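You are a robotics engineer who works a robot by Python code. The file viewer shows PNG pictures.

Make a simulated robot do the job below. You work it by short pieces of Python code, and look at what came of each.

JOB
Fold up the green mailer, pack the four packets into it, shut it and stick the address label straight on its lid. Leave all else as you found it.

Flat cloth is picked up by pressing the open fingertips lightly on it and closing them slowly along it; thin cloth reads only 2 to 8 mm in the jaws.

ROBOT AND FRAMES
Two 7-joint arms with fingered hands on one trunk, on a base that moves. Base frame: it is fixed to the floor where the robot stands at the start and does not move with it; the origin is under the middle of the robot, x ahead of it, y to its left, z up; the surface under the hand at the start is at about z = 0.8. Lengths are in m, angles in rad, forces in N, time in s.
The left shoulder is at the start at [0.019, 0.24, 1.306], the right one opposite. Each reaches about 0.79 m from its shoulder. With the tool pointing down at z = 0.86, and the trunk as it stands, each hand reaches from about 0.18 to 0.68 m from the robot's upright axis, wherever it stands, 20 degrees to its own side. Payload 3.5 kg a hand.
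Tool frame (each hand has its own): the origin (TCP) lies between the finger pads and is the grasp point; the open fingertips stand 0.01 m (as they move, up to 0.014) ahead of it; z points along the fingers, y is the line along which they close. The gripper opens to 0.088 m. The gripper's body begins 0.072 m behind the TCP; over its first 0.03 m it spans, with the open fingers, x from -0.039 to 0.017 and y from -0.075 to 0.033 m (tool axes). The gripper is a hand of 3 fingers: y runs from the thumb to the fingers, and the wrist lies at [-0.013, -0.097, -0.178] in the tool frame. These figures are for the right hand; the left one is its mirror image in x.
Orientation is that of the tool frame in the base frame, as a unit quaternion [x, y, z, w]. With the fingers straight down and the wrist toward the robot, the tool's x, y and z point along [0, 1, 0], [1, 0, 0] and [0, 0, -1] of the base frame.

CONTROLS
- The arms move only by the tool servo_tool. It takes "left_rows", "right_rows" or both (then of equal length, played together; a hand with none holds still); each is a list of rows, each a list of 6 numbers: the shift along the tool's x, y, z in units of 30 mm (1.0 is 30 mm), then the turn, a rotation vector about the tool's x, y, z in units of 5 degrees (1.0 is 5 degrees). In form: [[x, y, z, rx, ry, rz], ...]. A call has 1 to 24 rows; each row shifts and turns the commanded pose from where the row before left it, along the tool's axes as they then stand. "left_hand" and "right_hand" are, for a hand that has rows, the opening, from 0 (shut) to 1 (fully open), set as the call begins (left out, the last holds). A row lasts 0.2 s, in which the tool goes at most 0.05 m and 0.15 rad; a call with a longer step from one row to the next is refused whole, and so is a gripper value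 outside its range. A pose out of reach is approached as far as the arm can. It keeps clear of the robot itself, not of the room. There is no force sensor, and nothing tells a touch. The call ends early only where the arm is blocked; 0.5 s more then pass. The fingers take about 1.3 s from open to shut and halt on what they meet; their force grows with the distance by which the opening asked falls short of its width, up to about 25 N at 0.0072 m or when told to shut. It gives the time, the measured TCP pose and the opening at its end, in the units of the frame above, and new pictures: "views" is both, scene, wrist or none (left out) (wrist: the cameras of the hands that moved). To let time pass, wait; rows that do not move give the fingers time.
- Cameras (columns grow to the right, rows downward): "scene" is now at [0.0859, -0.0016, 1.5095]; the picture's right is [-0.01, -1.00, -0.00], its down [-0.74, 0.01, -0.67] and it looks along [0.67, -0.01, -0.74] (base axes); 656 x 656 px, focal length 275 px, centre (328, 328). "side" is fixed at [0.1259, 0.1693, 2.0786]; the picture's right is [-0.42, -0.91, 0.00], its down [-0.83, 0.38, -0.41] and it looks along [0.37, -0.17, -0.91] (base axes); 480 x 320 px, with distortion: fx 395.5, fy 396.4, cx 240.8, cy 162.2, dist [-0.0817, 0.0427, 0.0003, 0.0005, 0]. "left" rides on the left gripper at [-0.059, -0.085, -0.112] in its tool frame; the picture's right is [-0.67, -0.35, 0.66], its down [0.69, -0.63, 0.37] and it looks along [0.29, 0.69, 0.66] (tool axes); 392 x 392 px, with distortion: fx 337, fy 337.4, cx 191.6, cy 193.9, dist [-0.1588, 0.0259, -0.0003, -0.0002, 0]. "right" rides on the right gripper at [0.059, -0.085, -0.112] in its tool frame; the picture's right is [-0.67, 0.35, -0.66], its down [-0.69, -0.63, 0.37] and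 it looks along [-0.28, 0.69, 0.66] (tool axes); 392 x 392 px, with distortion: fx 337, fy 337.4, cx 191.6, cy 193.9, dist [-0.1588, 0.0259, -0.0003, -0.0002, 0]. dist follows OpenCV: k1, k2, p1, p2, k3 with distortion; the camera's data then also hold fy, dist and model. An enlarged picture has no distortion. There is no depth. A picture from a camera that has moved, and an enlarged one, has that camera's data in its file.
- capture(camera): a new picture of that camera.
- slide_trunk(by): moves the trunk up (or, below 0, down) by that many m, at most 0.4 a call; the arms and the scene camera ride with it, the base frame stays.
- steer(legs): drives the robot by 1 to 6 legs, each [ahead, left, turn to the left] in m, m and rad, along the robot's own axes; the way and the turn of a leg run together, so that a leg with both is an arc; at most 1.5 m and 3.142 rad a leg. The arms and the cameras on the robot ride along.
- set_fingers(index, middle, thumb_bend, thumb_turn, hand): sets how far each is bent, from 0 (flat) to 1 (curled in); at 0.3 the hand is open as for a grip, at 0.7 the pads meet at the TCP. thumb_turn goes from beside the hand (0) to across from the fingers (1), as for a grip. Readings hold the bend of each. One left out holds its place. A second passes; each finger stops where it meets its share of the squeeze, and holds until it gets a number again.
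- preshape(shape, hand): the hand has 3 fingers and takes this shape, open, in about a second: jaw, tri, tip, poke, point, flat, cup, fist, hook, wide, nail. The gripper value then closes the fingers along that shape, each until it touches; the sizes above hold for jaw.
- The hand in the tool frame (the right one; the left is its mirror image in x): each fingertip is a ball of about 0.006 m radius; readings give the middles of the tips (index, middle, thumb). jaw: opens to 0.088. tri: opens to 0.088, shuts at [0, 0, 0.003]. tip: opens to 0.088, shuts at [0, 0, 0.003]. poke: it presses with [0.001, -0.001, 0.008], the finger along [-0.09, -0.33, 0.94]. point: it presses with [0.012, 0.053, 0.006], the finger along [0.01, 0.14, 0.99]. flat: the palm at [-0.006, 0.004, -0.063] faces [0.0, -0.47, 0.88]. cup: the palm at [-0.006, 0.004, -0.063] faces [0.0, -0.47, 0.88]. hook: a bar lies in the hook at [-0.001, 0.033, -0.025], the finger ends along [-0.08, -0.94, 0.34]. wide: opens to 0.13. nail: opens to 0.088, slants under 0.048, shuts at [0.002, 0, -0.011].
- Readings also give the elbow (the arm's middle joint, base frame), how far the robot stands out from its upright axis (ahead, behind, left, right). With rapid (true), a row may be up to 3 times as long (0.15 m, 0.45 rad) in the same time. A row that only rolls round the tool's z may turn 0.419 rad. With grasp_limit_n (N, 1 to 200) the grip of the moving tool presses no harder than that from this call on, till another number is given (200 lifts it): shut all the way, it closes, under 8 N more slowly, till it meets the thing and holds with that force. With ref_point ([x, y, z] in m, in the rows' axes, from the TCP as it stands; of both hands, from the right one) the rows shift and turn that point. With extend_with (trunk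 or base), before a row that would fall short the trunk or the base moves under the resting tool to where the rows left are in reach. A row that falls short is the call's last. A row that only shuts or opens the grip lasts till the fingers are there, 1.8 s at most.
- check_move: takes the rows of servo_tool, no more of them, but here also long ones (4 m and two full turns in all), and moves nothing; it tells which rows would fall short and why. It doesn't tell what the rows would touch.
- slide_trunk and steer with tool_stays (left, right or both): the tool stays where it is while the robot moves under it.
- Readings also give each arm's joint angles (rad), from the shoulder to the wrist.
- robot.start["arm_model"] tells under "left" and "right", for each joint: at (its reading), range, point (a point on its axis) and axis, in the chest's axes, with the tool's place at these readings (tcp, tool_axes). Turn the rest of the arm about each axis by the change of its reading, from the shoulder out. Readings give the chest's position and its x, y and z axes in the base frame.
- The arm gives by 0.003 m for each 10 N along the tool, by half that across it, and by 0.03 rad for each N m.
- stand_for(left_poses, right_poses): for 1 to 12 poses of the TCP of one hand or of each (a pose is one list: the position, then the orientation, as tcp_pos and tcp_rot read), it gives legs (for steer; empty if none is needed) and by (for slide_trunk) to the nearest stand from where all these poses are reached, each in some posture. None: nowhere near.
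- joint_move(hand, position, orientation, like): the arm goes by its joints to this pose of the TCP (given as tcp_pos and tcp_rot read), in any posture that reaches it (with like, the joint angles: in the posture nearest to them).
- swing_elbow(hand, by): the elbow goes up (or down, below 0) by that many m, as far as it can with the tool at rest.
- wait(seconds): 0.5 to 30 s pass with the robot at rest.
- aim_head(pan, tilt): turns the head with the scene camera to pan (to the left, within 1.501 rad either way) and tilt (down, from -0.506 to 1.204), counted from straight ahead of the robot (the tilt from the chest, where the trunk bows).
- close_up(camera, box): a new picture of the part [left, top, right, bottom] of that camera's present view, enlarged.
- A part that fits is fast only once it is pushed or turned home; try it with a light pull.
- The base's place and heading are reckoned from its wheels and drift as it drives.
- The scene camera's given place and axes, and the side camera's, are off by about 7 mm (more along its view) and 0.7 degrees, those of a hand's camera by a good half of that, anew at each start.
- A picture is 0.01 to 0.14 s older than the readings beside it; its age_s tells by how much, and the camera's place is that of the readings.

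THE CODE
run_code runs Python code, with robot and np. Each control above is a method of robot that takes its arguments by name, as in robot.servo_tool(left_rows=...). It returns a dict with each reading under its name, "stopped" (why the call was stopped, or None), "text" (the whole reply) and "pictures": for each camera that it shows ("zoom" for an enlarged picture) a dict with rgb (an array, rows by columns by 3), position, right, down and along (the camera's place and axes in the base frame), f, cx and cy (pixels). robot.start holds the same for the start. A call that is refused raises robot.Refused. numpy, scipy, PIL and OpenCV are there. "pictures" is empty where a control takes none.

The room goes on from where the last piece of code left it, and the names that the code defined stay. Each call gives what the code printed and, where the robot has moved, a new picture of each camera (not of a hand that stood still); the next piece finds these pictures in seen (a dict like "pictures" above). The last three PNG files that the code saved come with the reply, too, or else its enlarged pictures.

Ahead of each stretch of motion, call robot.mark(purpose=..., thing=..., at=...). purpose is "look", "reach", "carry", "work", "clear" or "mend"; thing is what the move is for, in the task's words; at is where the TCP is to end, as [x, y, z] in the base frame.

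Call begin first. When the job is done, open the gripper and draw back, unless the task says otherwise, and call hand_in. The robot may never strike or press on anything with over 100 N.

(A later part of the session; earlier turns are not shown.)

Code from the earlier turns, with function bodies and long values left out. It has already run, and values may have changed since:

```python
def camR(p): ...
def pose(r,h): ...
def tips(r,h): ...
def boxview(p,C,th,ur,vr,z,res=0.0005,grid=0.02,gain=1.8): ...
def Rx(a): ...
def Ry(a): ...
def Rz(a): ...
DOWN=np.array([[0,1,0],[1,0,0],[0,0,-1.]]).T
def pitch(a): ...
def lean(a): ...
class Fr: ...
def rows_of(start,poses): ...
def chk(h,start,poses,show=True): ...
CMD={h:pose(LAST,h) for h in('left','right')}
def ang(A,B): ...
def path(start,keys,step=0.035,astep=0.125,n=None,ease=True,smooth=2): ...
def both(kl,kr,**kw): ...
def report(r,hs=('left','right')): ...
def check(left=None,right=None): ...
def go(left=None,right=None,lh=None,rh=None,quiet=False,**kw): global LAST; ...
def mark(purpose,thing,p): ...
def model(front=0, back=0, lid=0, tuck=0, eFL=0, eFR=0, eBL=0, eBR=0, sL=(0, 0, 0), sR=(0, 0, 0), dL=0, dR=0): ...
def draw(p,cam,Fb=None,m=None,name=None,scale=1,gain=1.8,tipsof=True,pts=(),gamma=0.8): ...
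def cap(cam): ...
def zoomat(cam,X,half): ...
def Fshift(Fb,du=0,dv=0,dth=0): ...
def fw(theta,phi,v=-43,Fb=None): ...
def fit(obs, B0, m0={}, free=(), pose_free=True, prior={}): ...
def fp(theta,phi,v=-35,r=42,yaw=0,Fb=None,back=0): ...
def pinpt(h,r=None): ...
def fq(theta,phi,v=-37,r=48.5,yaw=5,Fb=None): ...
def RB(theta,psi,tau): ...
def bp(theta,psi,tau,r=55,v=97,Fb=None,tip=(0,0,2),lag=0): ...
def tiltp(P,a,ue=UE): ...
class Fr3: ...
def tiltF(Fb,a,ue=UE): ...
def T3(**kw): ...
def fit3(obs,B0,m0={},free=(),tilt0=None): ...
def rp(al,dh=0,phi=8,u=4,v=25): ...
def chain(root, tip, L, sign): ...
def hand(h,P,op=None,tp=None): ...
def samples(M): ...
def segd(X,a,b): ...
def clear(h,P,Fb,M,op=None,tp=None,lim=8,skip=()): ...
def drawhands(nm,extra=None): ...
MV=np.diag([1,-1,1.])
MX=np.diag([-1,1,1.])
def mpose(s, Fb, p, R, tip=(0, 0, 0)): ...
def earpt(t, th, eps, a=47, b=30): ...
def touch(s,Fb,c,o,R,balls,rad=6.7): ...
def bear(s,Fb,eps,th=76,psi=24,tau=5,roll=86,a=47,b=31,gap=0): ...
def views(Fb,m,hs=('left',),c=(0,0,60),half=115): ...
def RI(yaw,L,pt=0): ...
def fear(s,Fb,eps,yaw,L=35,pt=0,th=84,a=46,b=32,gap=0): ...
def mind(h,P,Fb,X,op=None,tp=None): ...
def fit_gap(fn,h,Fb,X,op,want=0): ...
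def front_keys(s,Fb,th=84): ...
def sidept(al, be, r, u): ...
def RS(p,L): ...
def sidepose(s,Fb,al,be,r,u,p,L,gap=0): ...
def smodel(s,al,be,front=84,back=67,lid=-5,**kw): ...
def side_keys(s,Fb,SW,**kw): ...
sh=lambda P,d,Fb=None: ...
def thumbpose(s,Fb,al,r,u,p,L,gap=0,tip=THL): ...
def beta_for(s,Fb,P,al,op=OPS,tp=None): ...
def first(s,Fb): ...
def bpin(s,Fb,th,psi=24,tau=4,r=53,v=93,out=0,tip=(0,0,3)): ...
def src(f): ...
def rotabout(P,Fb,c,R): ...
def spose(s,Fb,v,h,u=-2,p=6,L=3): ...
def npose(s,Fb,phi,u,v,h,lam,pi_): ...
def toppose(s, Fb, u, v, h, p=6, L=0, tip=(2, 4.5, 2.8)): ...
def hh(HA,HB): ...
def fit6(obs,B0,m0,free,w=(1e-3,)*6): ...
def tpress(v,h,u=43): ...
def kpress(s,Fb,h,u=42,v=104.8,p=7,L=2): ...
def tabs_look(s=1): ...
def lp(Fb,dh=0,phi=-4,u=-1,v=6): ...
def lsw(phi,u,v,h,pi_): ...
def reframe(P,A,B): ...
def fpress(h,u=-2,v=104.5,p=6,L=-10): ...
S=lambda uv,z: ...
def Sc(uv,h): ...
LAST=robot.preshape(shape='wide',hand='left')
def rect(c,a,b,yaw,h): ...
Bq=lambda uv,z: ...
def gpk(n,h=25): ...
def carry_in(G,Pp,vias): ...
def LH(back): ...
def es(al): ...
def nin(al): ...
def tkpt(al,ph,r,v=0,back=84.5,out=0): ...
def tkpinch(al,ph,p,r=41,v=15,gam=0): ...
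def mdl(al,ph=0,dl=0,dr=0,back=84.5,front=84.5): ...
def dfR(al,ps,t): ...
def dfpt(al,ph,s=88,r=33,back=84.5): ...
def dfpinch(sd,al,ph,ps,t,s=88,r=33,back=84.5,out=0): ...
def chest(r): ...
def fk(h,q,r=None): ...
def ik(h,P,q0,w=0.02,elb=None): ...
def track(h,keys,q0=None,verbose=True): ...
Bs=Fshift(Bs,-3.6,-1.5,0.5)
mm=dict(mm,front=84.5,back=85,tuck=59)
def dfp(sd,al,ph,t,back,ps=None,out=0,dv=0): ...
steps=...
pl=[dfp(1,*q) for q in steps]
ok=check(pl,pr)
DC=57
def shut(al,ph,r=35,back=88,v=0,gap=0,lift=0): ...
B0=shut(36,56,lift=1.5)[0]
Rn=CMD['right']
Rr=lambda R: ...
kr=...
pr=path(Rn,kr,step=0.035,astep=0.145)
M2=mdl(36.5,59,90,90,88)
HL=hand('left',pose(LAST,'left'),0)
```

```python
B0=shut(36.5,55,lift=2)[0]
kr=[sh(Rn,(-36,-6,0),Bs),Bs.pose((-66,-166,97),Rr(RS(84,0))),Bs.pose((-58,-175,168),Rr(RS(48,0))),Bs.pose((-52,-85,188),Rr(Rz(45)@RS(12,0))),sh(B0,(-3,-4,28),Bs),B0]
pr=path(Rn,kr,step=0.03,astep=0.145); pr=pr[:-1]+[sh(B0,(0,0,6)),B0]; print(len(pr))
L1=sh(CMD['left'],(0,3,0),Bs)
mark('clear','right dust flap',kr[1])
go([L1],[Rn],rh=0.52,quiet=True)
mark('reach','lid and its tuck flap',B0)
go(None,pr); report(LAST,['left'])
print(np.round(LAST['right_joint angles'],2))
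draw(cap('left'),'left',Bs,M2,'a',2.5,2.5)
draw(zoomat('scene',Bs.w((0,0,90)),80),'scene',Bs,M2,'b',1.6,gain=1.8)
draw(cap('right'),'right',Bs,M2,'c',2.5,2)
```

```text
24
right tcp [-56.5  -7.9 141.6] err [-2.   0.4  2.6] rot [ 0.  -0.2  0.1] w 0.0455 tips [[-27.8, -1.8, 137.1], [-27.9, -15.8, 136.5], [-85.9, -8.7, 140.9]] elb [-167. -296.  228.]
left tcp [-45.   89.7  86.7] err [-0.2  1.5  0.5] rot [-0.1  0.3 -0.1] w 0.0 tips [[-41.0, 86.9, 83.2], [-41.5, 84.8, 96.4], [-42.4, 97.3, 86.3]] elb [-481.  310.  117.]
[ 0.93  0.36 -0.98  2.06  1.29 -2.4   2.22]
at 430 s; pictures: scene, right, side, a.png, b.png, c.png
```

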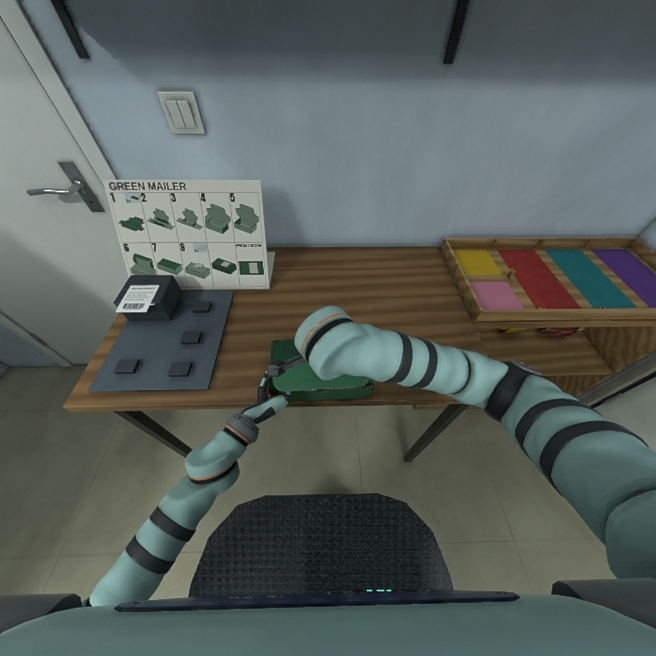

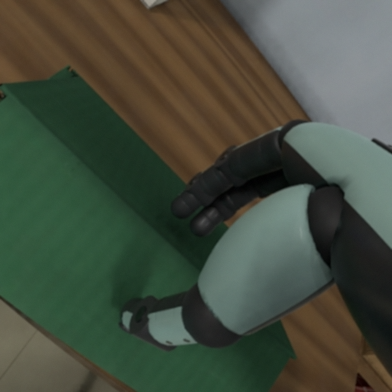

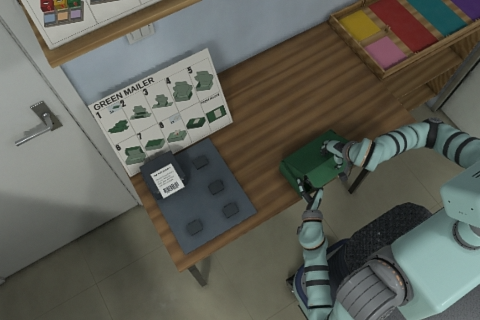

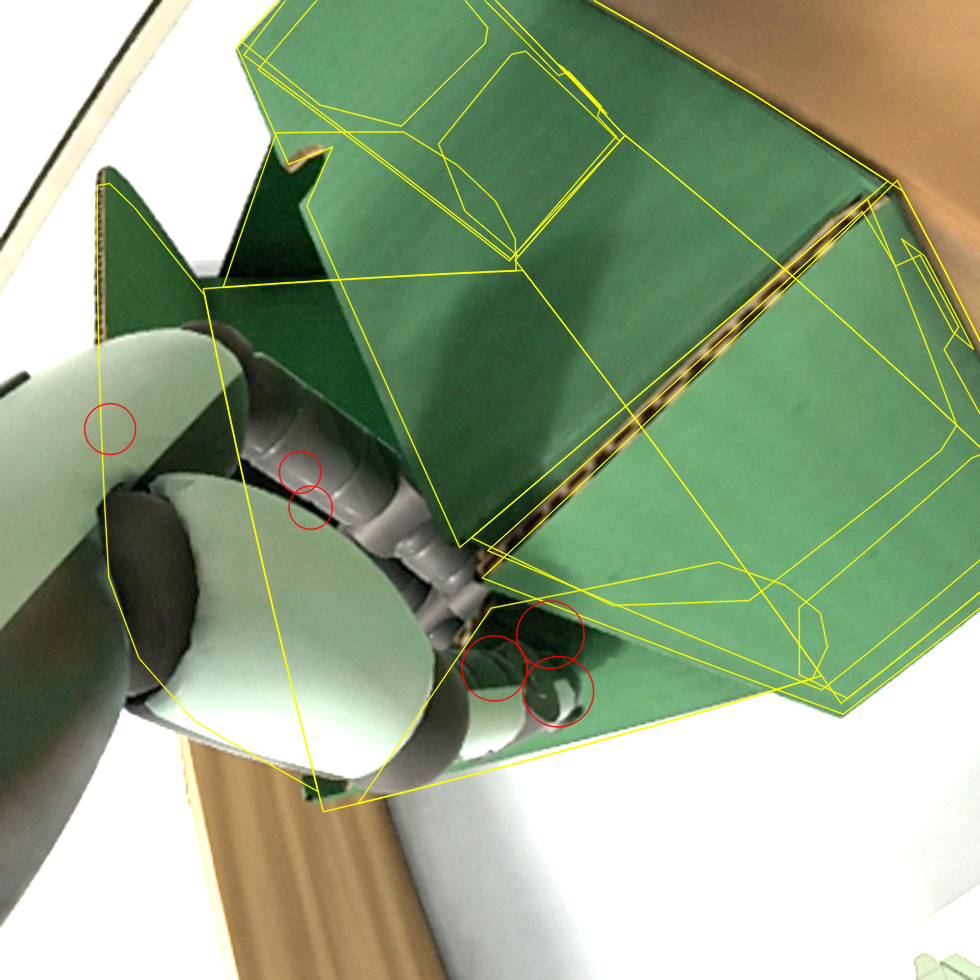

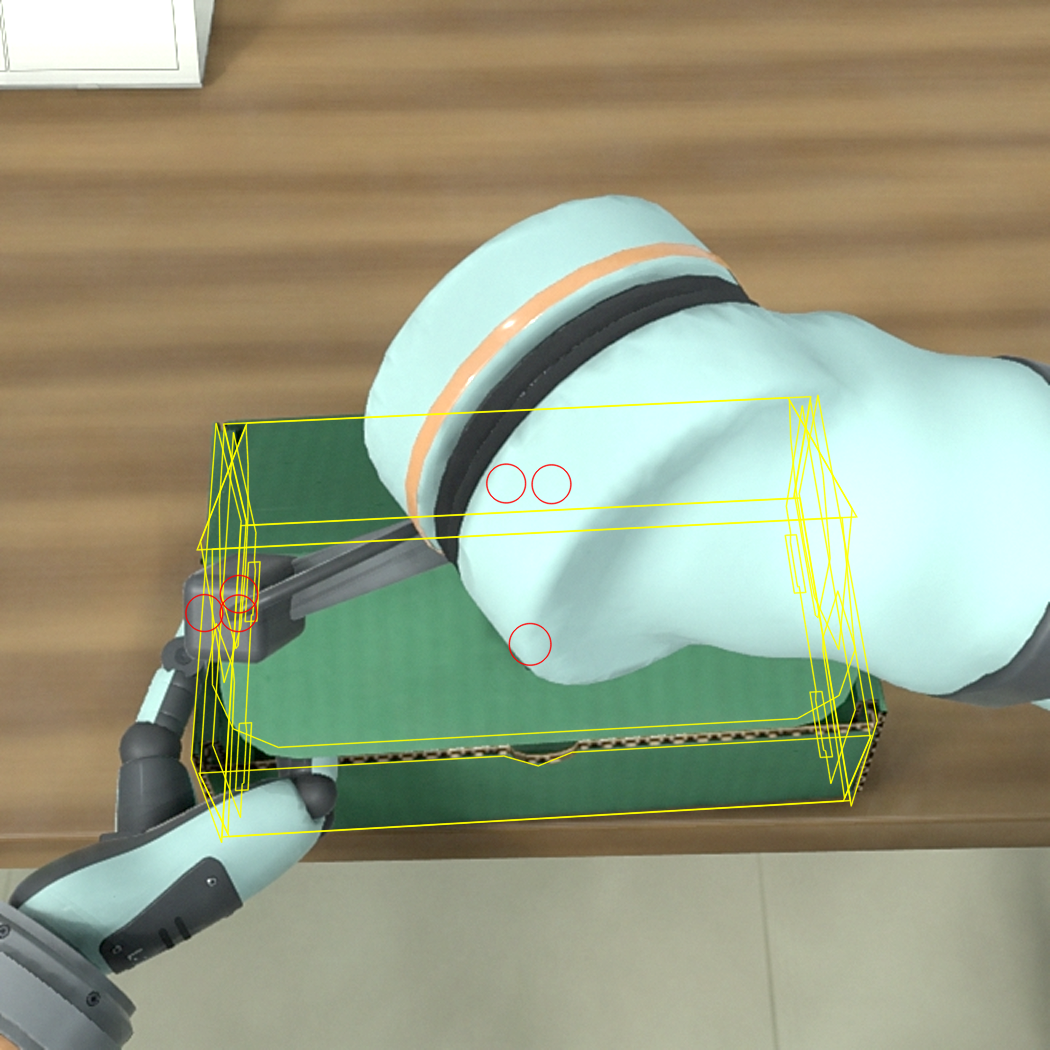

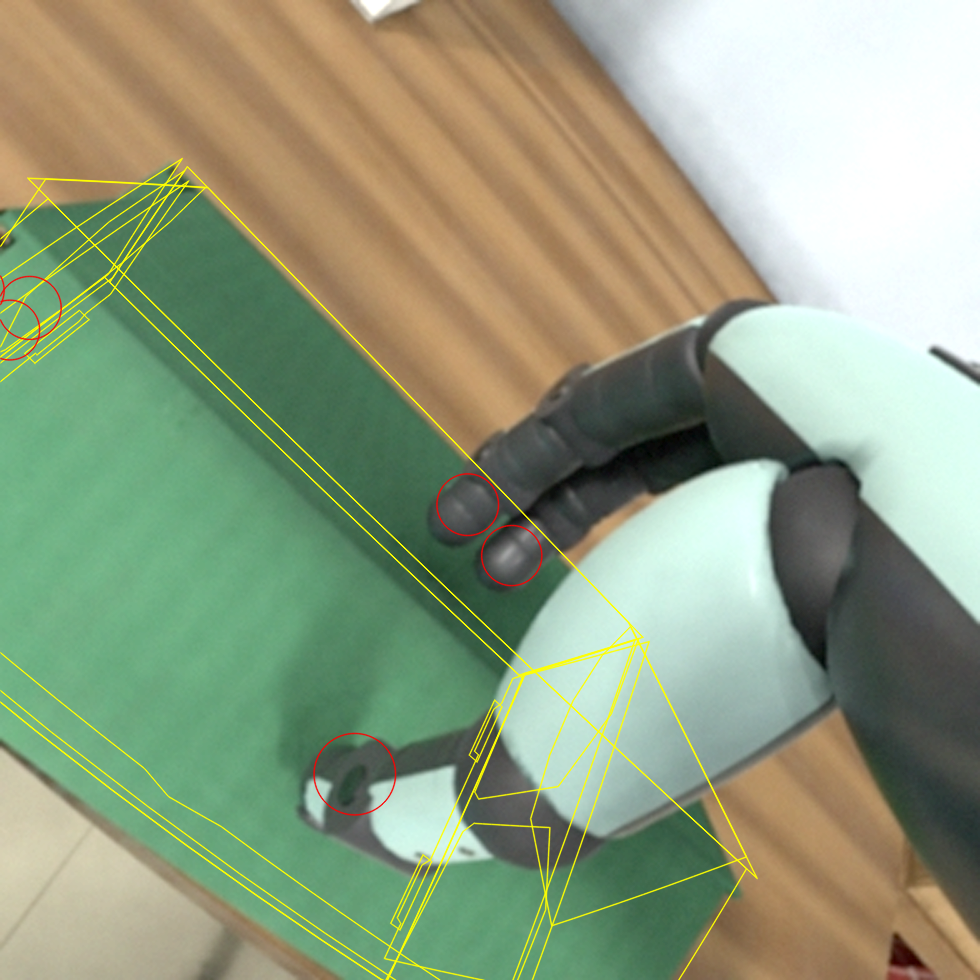

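```python
Bs=Fshift(Bs,1,-2,0.7)
M2=mdl(34.5,59,88,88,88)
Ln=CMD['left']
ST=Bs.pose((75.5,25,36),Rz(3)@RS(-4,0))
kl=[sh(Ln,(-38,4,-1),Bs),Bs.pose((-68,182,96),RS(84,0)),Bs.pose((-15,185,125),RS(45,0)),Bs.pose((82,150,112),RS(8,0)),sh(ST,(10,10,58),Bs),sh(ST,(6,0,15),Bs),ST]
pl=path(Ln,kl,step=0.033,astep=0.145); print(len(pl))
HR=hand('right',pose(LAST,'right'),0.52)
for P in pl: print(np.round(Bs.b(P[0])),clear('left',P,Bs,M2,op=1.0,lim=5),hh(HR,hand('left',P,1.0)))
check(pl,None); track('left',kl);
for q in ((35,102),(20,101)): print(hh(hand('right',shut(*q)[0],0.52),hand('left',ST,1.0)))
```

```text
20
[-42. 101.  86.] [] (47, 'th2', 'mid1')
[-65. 112.  86.] [] (55, 'th2', 'mid1')
[-66. 143.  91.] [(4, 'mid1', 'tuck')] (79, 'th2', 'mid1')
[-68. 174.  95.] [] (107, 'th2', 'mid1')
[-60. 182. 100.] [] (112, 'th2', 'mid1')
[-49. 183. 106.] [] (112, 'th2', 'mid1')
[-38. 184. 112.] [] (112, 'idx2', 'mid1')
[-28. 184. 118.] [] (109, 'idx2', 'mid1')
[-17. 185. 124.] [] (108, 'idx2', 'mid1')
[  2. 179. 123.] [] (102, 'idx1', 'mid1')
[ 23. 171. 120.] [] (96, 'idx0', 'mid0')
[ 43. 164. 117.] [] (95, 'idx0', 'mid0')
[ 64. 156. 114.] [] (99, 'idx1', 'idx0')
[ 82. 146. 111.] [] (102, 'idx0', 'idx0')
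[ 83. 115. 106.] [] (84, 'idx1', 'idx0')
[ 84.  84. 102.] [] (74, 'idx1', 'idx0')
[85. 53. 97.] [] (69, 'idx0', 'idx0')
[84. 32. 81.] [] (69, 'mid0', 'palm')
[81. 25. 51.] [(4, 'th1', 'back'), (4, 'th1', 'lid')] (74, 'mid1', 'palm')
[75. 25. 36.] [(-1, 'th1', 'back'), (-1, 'th1', 'lid'), (0, 'th2', 'back'), (1, 'idx1', 'back'), (1, 'idx1', 'lid'), (1, 'idx2', 'back'), (1, 'th0', 'back'), (1, 'th0', 'lid'), (3, 'idx0', 'back'), (3, 'idx0', 'lid')] (73, 'idx1', 'palm')
CHECK: every row is in reach
   [-0.33  0.27 -0.48  2.03 -0.97  0.17 -0.62] err 0 0 elbow [-524.  298.  124.]
   [-0.31  0.69 -0.45  2.2  -0.73 -0.03 -0.37] err 0 0 elbow [-507.  413.  174.]
   [ 0.51  1.28 -0.88  2.3   0.67 -0.62 -0.18] err 0 0 elbow [-308.  504.  319.]
   [ 1.03  0.94 -1.03  1.53  2.02 -1.1  -0.66] err 0 0 elbow [-180.  417.  325.]
   [ 1.19  0.59 -1.12  1.2   2.09 -1.18 -0.48] err 0 0 elbow [-129.  315.  313.]
   [ 1.14  0.52 -1.14  1.11  2.04 -1.13 -0.56] err 0 0 elbow [-133.  298.  290.]
   [ 1.11  0.51 -1.14  1.11  2.02 -1.1  -0.58] err 0 0 elbow [-137.  298.  282.]
(60, 'idx1', 'palm')
(73, 'mid1', 'idx0')
at 430 s; pictures: scene, side
```

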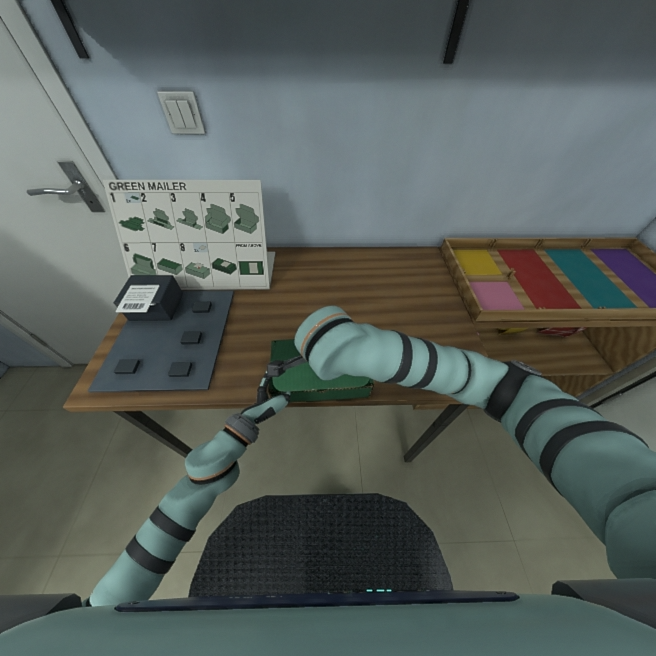

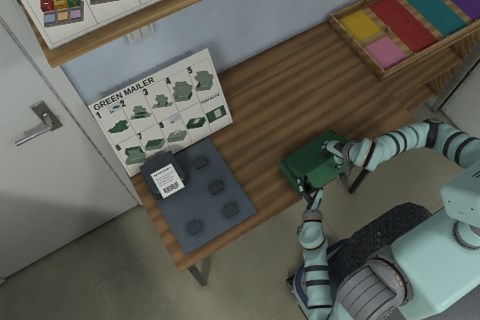

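```python
ST=Bs.pose((76.5,25,46),Rz(3)@RS(-7,0))
kl=[sh(Ln,(-38,4,-1.5),Bs),Bs.pose((-68,182,93),RS(84,0)),Bs.pose((-15,185,122),RS(45,0)),Bs.pose((82,150,110),RS(8,0)),sh(ST,(9,12,46),Bs),sh(ST,(6,0,12),Bs),ST]
pl=path(Ln,kl,step=0.033,astep=0.145); pl=pl[:-1]+[sh(ST,(3,0,3),Bs),ST]
print(clear('left',ST,Bs,M2,op=1.0,lim=5))
if check(pl,None):
    mark('clear','left dust flap',kl[1])
    go([Ln],None,lh=0.68,quiet=True)
    mark('reach','back of the mailer, to steady it',ST)
    go(pl,None); report(LAST,['right'])
    draw(cap('left'),'left',Bs,M2,'a',2.5,2.2)
    draw(zoomat('scene',Bs.w((0,0,90)),80),'scene',Bs,M2,'b',1.6,gain=1.8)
    draw(cap('right'),'right',Bs,M2,'c',2.5,2)
```

```text
[(0, 'th1', 'back'), (0, 'th1', 'lid'), (1, 'idx2', 'back'), (1, 'th2', 'back'), (2, 'idx1', 'back'), (2, 'idx1', 'lid'), (3, 'idx2', 'lid'), (3, 'th2', 'lid')]
CHECK: every row is in reach
left tcp [60.9 19.  46.2] err [-1.2 -0.2  0.2] rot [-0.  -0.1  0. ] w 0.0814 tips [[60.7, -29.3, 43.7], [74.6, -29.9, 41.2], [55.3, 69.2, 45.4]] elb [-122.  298.  325.]
right tcp [-56.1  -7.7 142.2] err [-1.6  0.6  3.2] rot [-0.  -0.2  0.1] w 0.0452 tips [[-27.3, -1.7, 137.7], [-26.6, -15.7, 136.7], [-85.5, -8.6, 141.4]] elb [-171. -292.  226.]
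at 444 s; pictures: scene, left, side, a.png, b.png, c.png
```

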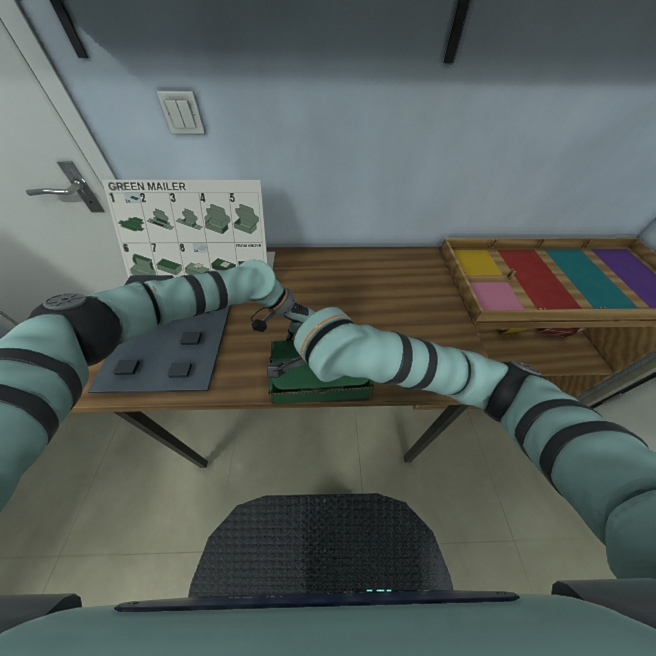

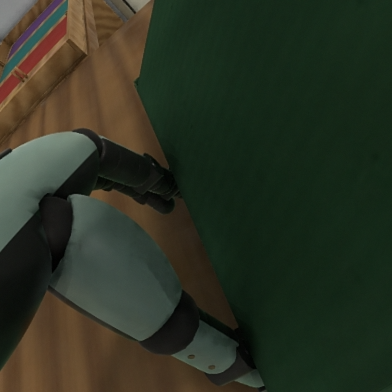

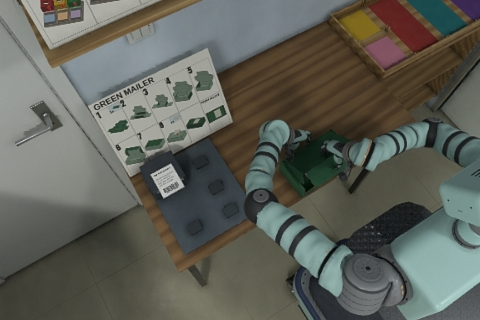

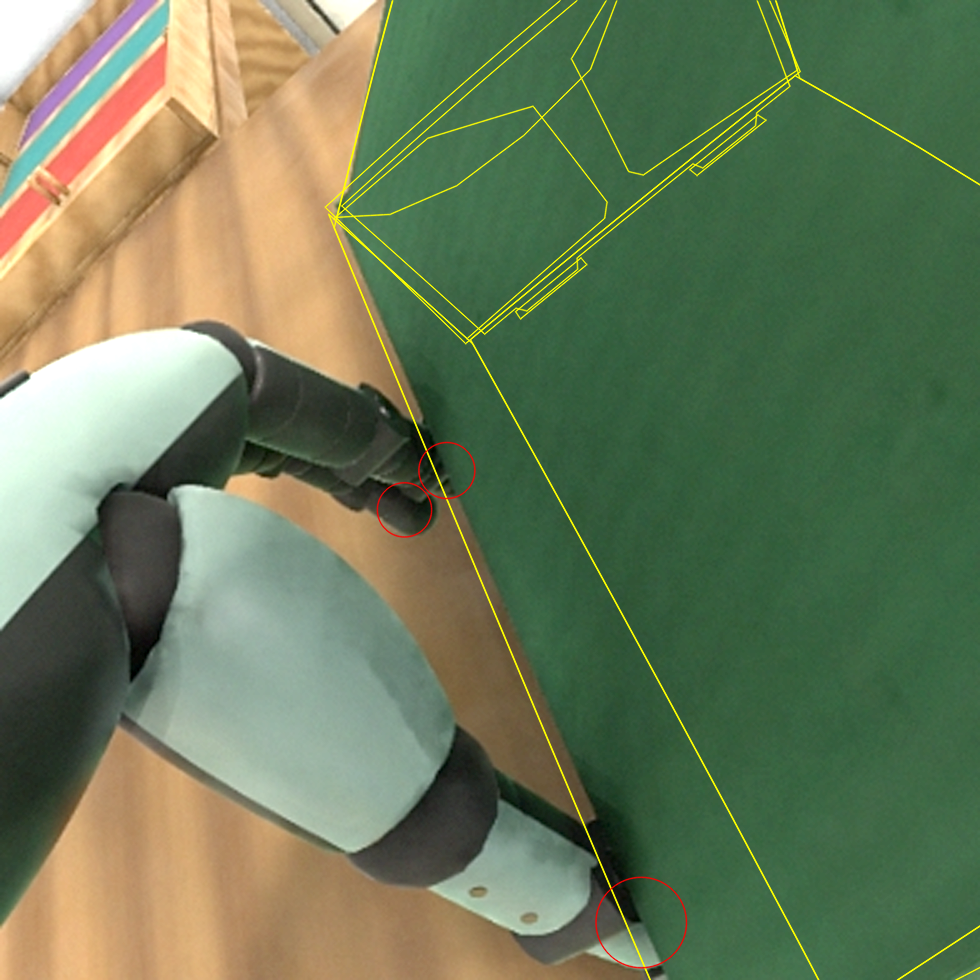

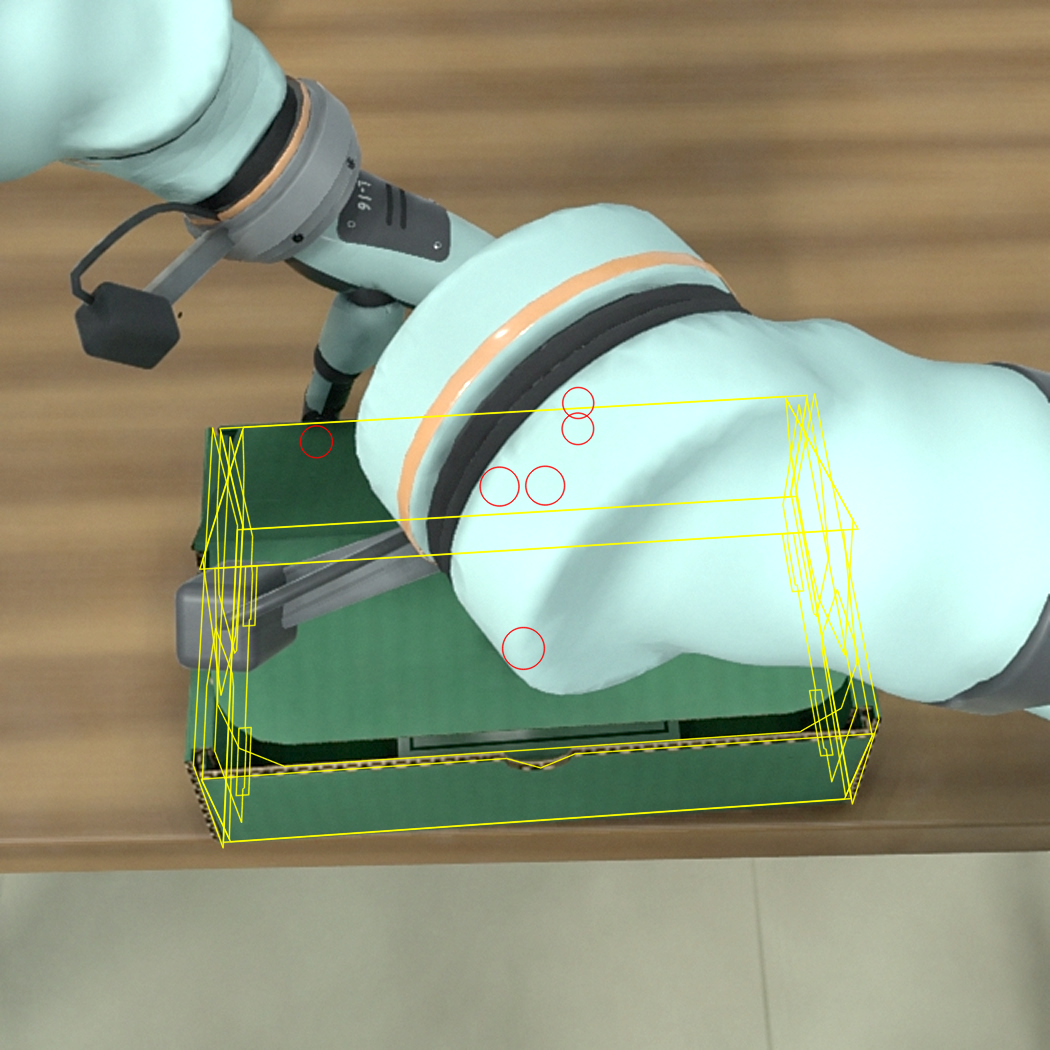

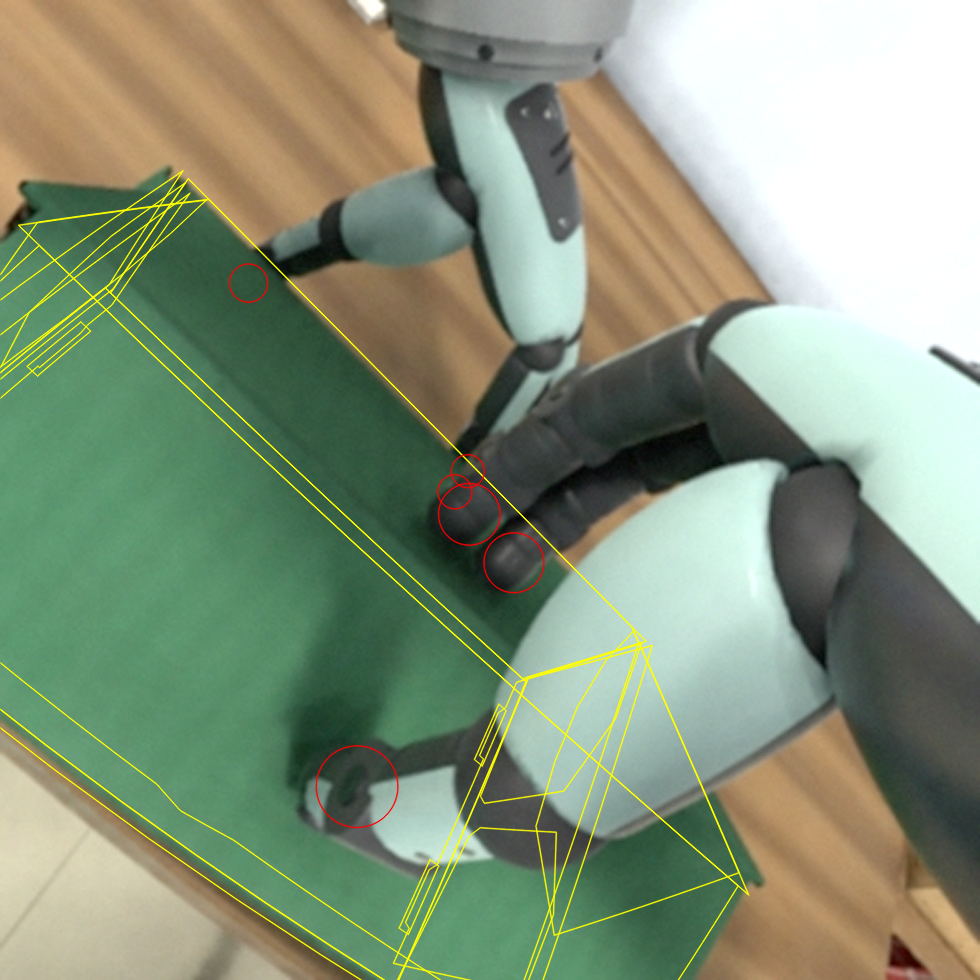

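```python
draw(zoomat('scene',Bs.w((-10,0,70)),66),'scene',None,None,'b',1.6,gain=2.0,tipsof=False)
draw(cap('right'),'right',None,None,'c',2.5,2.2,tipsof=False)
draw(zoomat('side',Bs.w((0,0,70)),42),'side',None,None,'s',2.5,gain=2.2,tipsof=False)
```

```text
at 450 s; pictures: b.png, c.png, s.png
```

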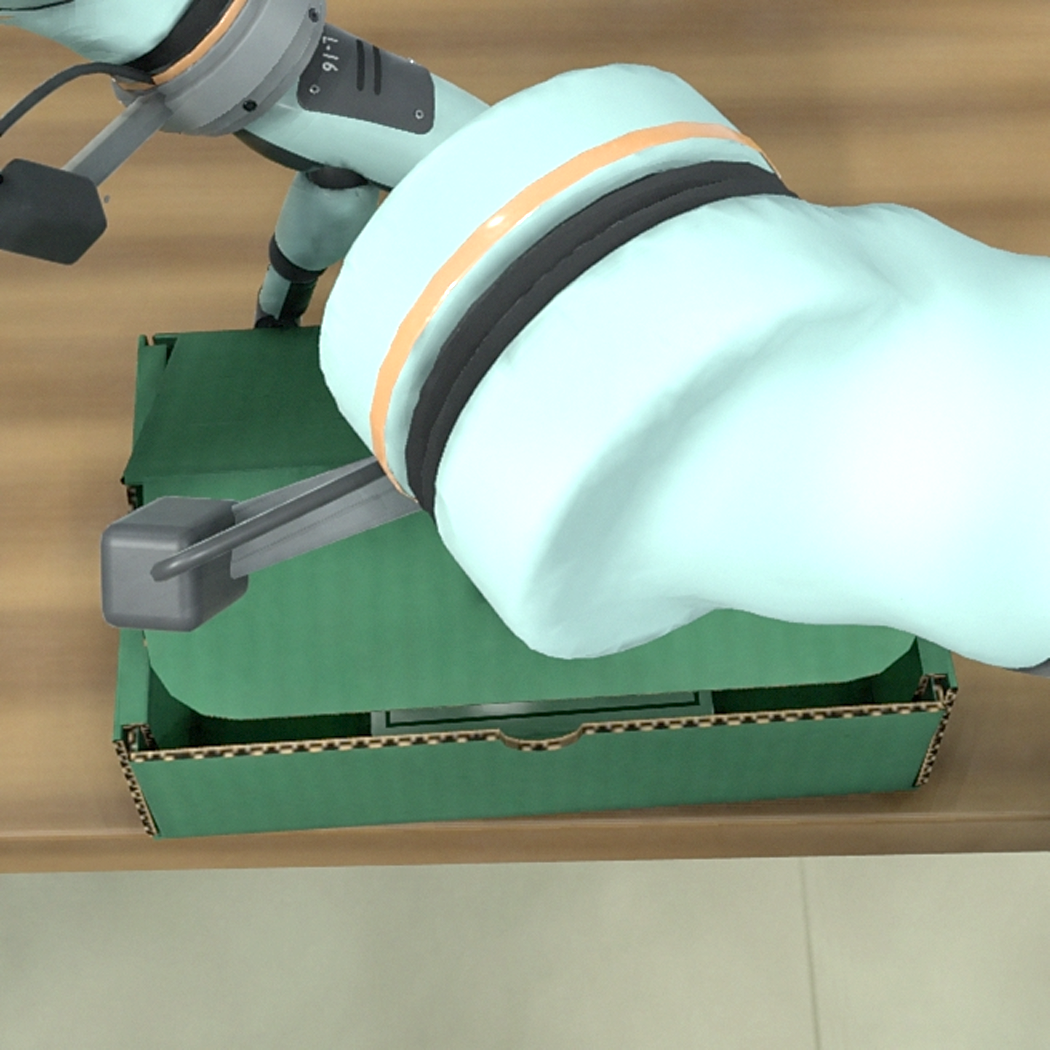

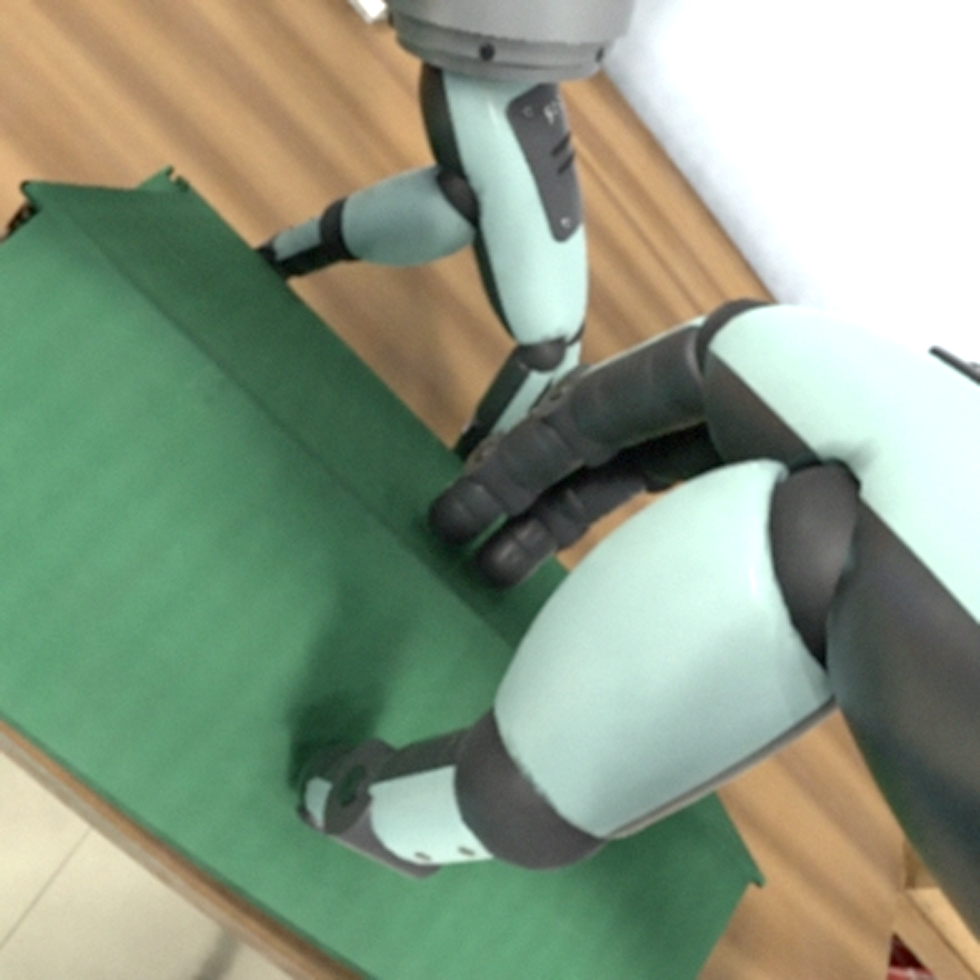

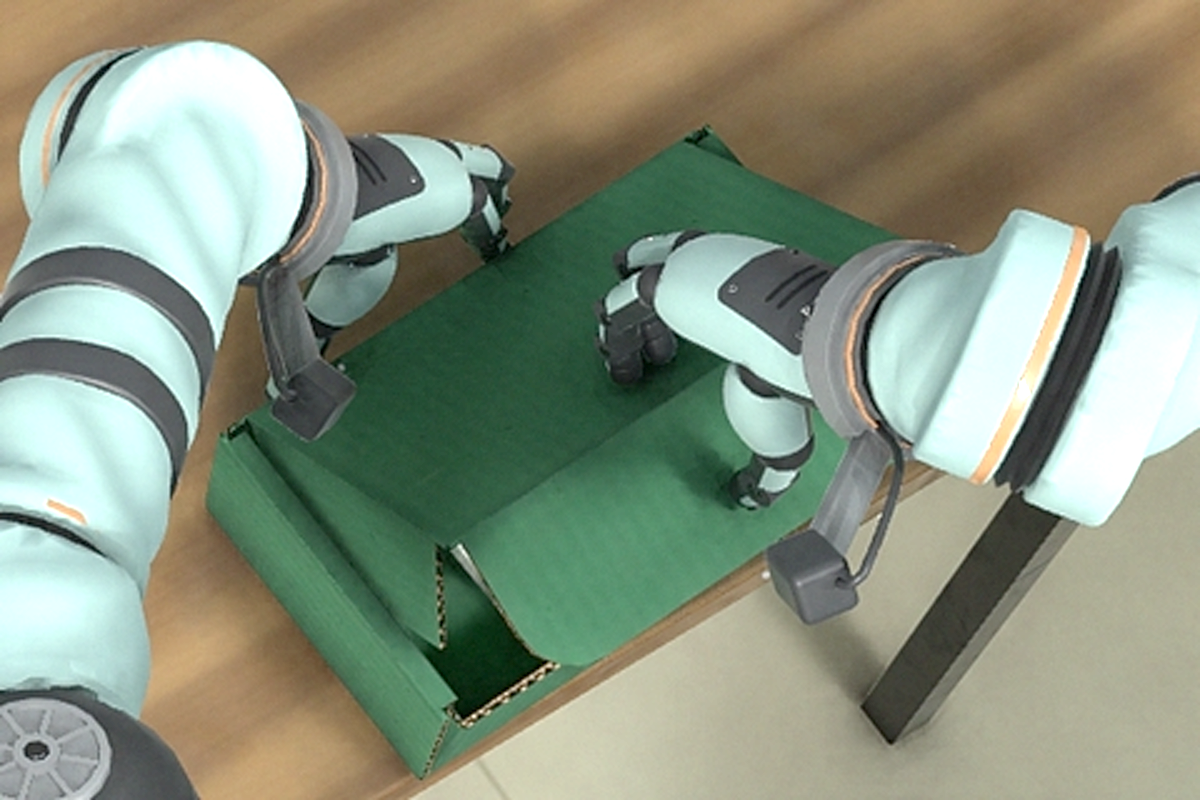

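```python
m2=dict(mm,back=88,lid=54,tuck=59,dL=88,dR=88)
obs=[('b',(133,757),'front',5),('b',(945,705),'front',1),('b',(498,735),'front',4),('b',(585,730),'front',2),
('b',(118,741),'oL',3),('b',(956,688),'oR',3),('b',(142,337),'oL',2),('b',(153,336),'back',2),('b',(124,481),'lid',2),('b',(240,719),'tuck',4),('b',(835,683),'tuck',3),
('c',(24,186),'lid',2),('c',(761,884),'lid',1),('c',(169,168),'oL',2),('c',(180,178),'back',2)]
Bs,m2=fit(obs,Bs,m2,free=('front','back','lid','tuck')); mm=m2
AL=180-m2['back']-m2['lid']; print('alpha',AL)
for h in ('left','right'): print(h,np.round(Bs.b(tips(LAST,h)),1).tolist())
T_=Bs.b(tips(LAST,'right')); H=LH(m2['back'])
for X in T_: print('s,d',round((X-H)@es(AL),1),round((X-H)@nin(AL),1))
```

```text
box in F [-13.5  -8.4   0. ] yaw 2.97 {'front': np.float64(85.4), 'back': np.float64(88.4), 'lid': np.float64(54.6), 'tuck': np.float64(79.6), 'eFL': np.int64(90), 'eFR': np.int64(90), 'eBL': np.int64(90), 'eBR': np.int64(90), 'sL': array([90, 90, 90]), 'sR': array([90, 90, 90]), 'dL': np.int64(88), 'dR': np.int64(88)} res [[-1.2, 0.7], [-0.7, -0.2], [0.1, -0.1], [-1.0, -0.3], [0.2, 1.6], [-1.6, 0.7], [0.1, 0.1], [-0.6, 1.0], [-0.0, 2.2], [-1.2, -0.1], [1.7, -1.3], [1.2, 1.5], [1.0, -0.5], [3.1, -0.1], [1.2, -0.5]]
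alpha 37.0209801651109
left [[73.0, -24.7, 43.7], [86.9, -26.0, 41.2], [72.8, 73.9, 45.4]]
right [[-13.5, 7.5, 137.7], [-13.5, -6.6, 136.7], [-71.9, 3.6, 141.4]]
s,d 106.6 -9.7
s,d 106.0 -8.9
s,d 155.5 22.5
at 450 s; pictures: none, as the robot has not moved
```

```python
Pr=pose(LAST,'right'); tt=(tips(LAST,'right')-Pr[0])@Pr[1]*1000; print(np.round(tt,1))
TTh=np.array([0,-29.3,2.0]); TF=np.array([0,29.0,4.3]); DC=np.linalg.norm(TF-TTh); A0=np.degrees(np.arctan2(TF[2]-TTh[2],TF[1]-TTh[1]))
def shut(al,ph,r=35,back=89,v=0,gap=0,lift=0,off=(1.2,0,-2.2)):
    T=tkpt(al,ph,r,v,back,out=7.3+gap); H=LH(back)+[0,v,0]-7.3*nin(al); e=es(al)
    q=(T-H)@e; dd=np.linalg.norm(T-H-q*e); sf=q-np.sqrt(DC**2-dd**2); Fp=H+sf*e
    y=(Fp-T)/DC; p=np.degrees(np.arctan2(y[2],y[0]))+A0
    return Bs.pose(T+[0,0,lift]+np.array(off),pitch(p)@DOWN,TTh),sf,p
st=[(37,54),(36.5,62),(36,70),(35.5,78),(35,86),(34.5,93),(34,99),(33,103)]
pr=[shut(*q)[0] for q in st]
mark('work','tuck flap: push it in behind the front wall',shut(20,101)[0])
go(None,pr)
M2=mdl(33,103,88,88,89,85)
draw(zoomat('scene',Bs.w((-10,0,70)),66),'scene',Bs,M2,'b',1.6,gain=2.0)
draw(cap('right'),'right',Bs,M2,'c',2.5,2.2)
draw(zoomat('side',Bs.w((0,0,70)),42),'side',None,None,'s',2.5,gain=2.2,tipsof=False)
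```

```text
[[  4.9  29.1   3.3]
 [ -9.2  29.3   4.3]
 [  0.3 -29.4   2. ]]
right tcp [-44.3 -10.6 113.4] err [-1.8 -0.6  2.3] rot [-0.1  0.2 -0. ] w 0.0469 tips [[-15.8, -4.2, 118.5], [-16.0, -18.7, 118.4], [-73.4, -12.2, 102.6]] elb [-185. -314.  216.]
at 453 s; pictures: scene, right, left, side, b.png, c.png, s.png
```

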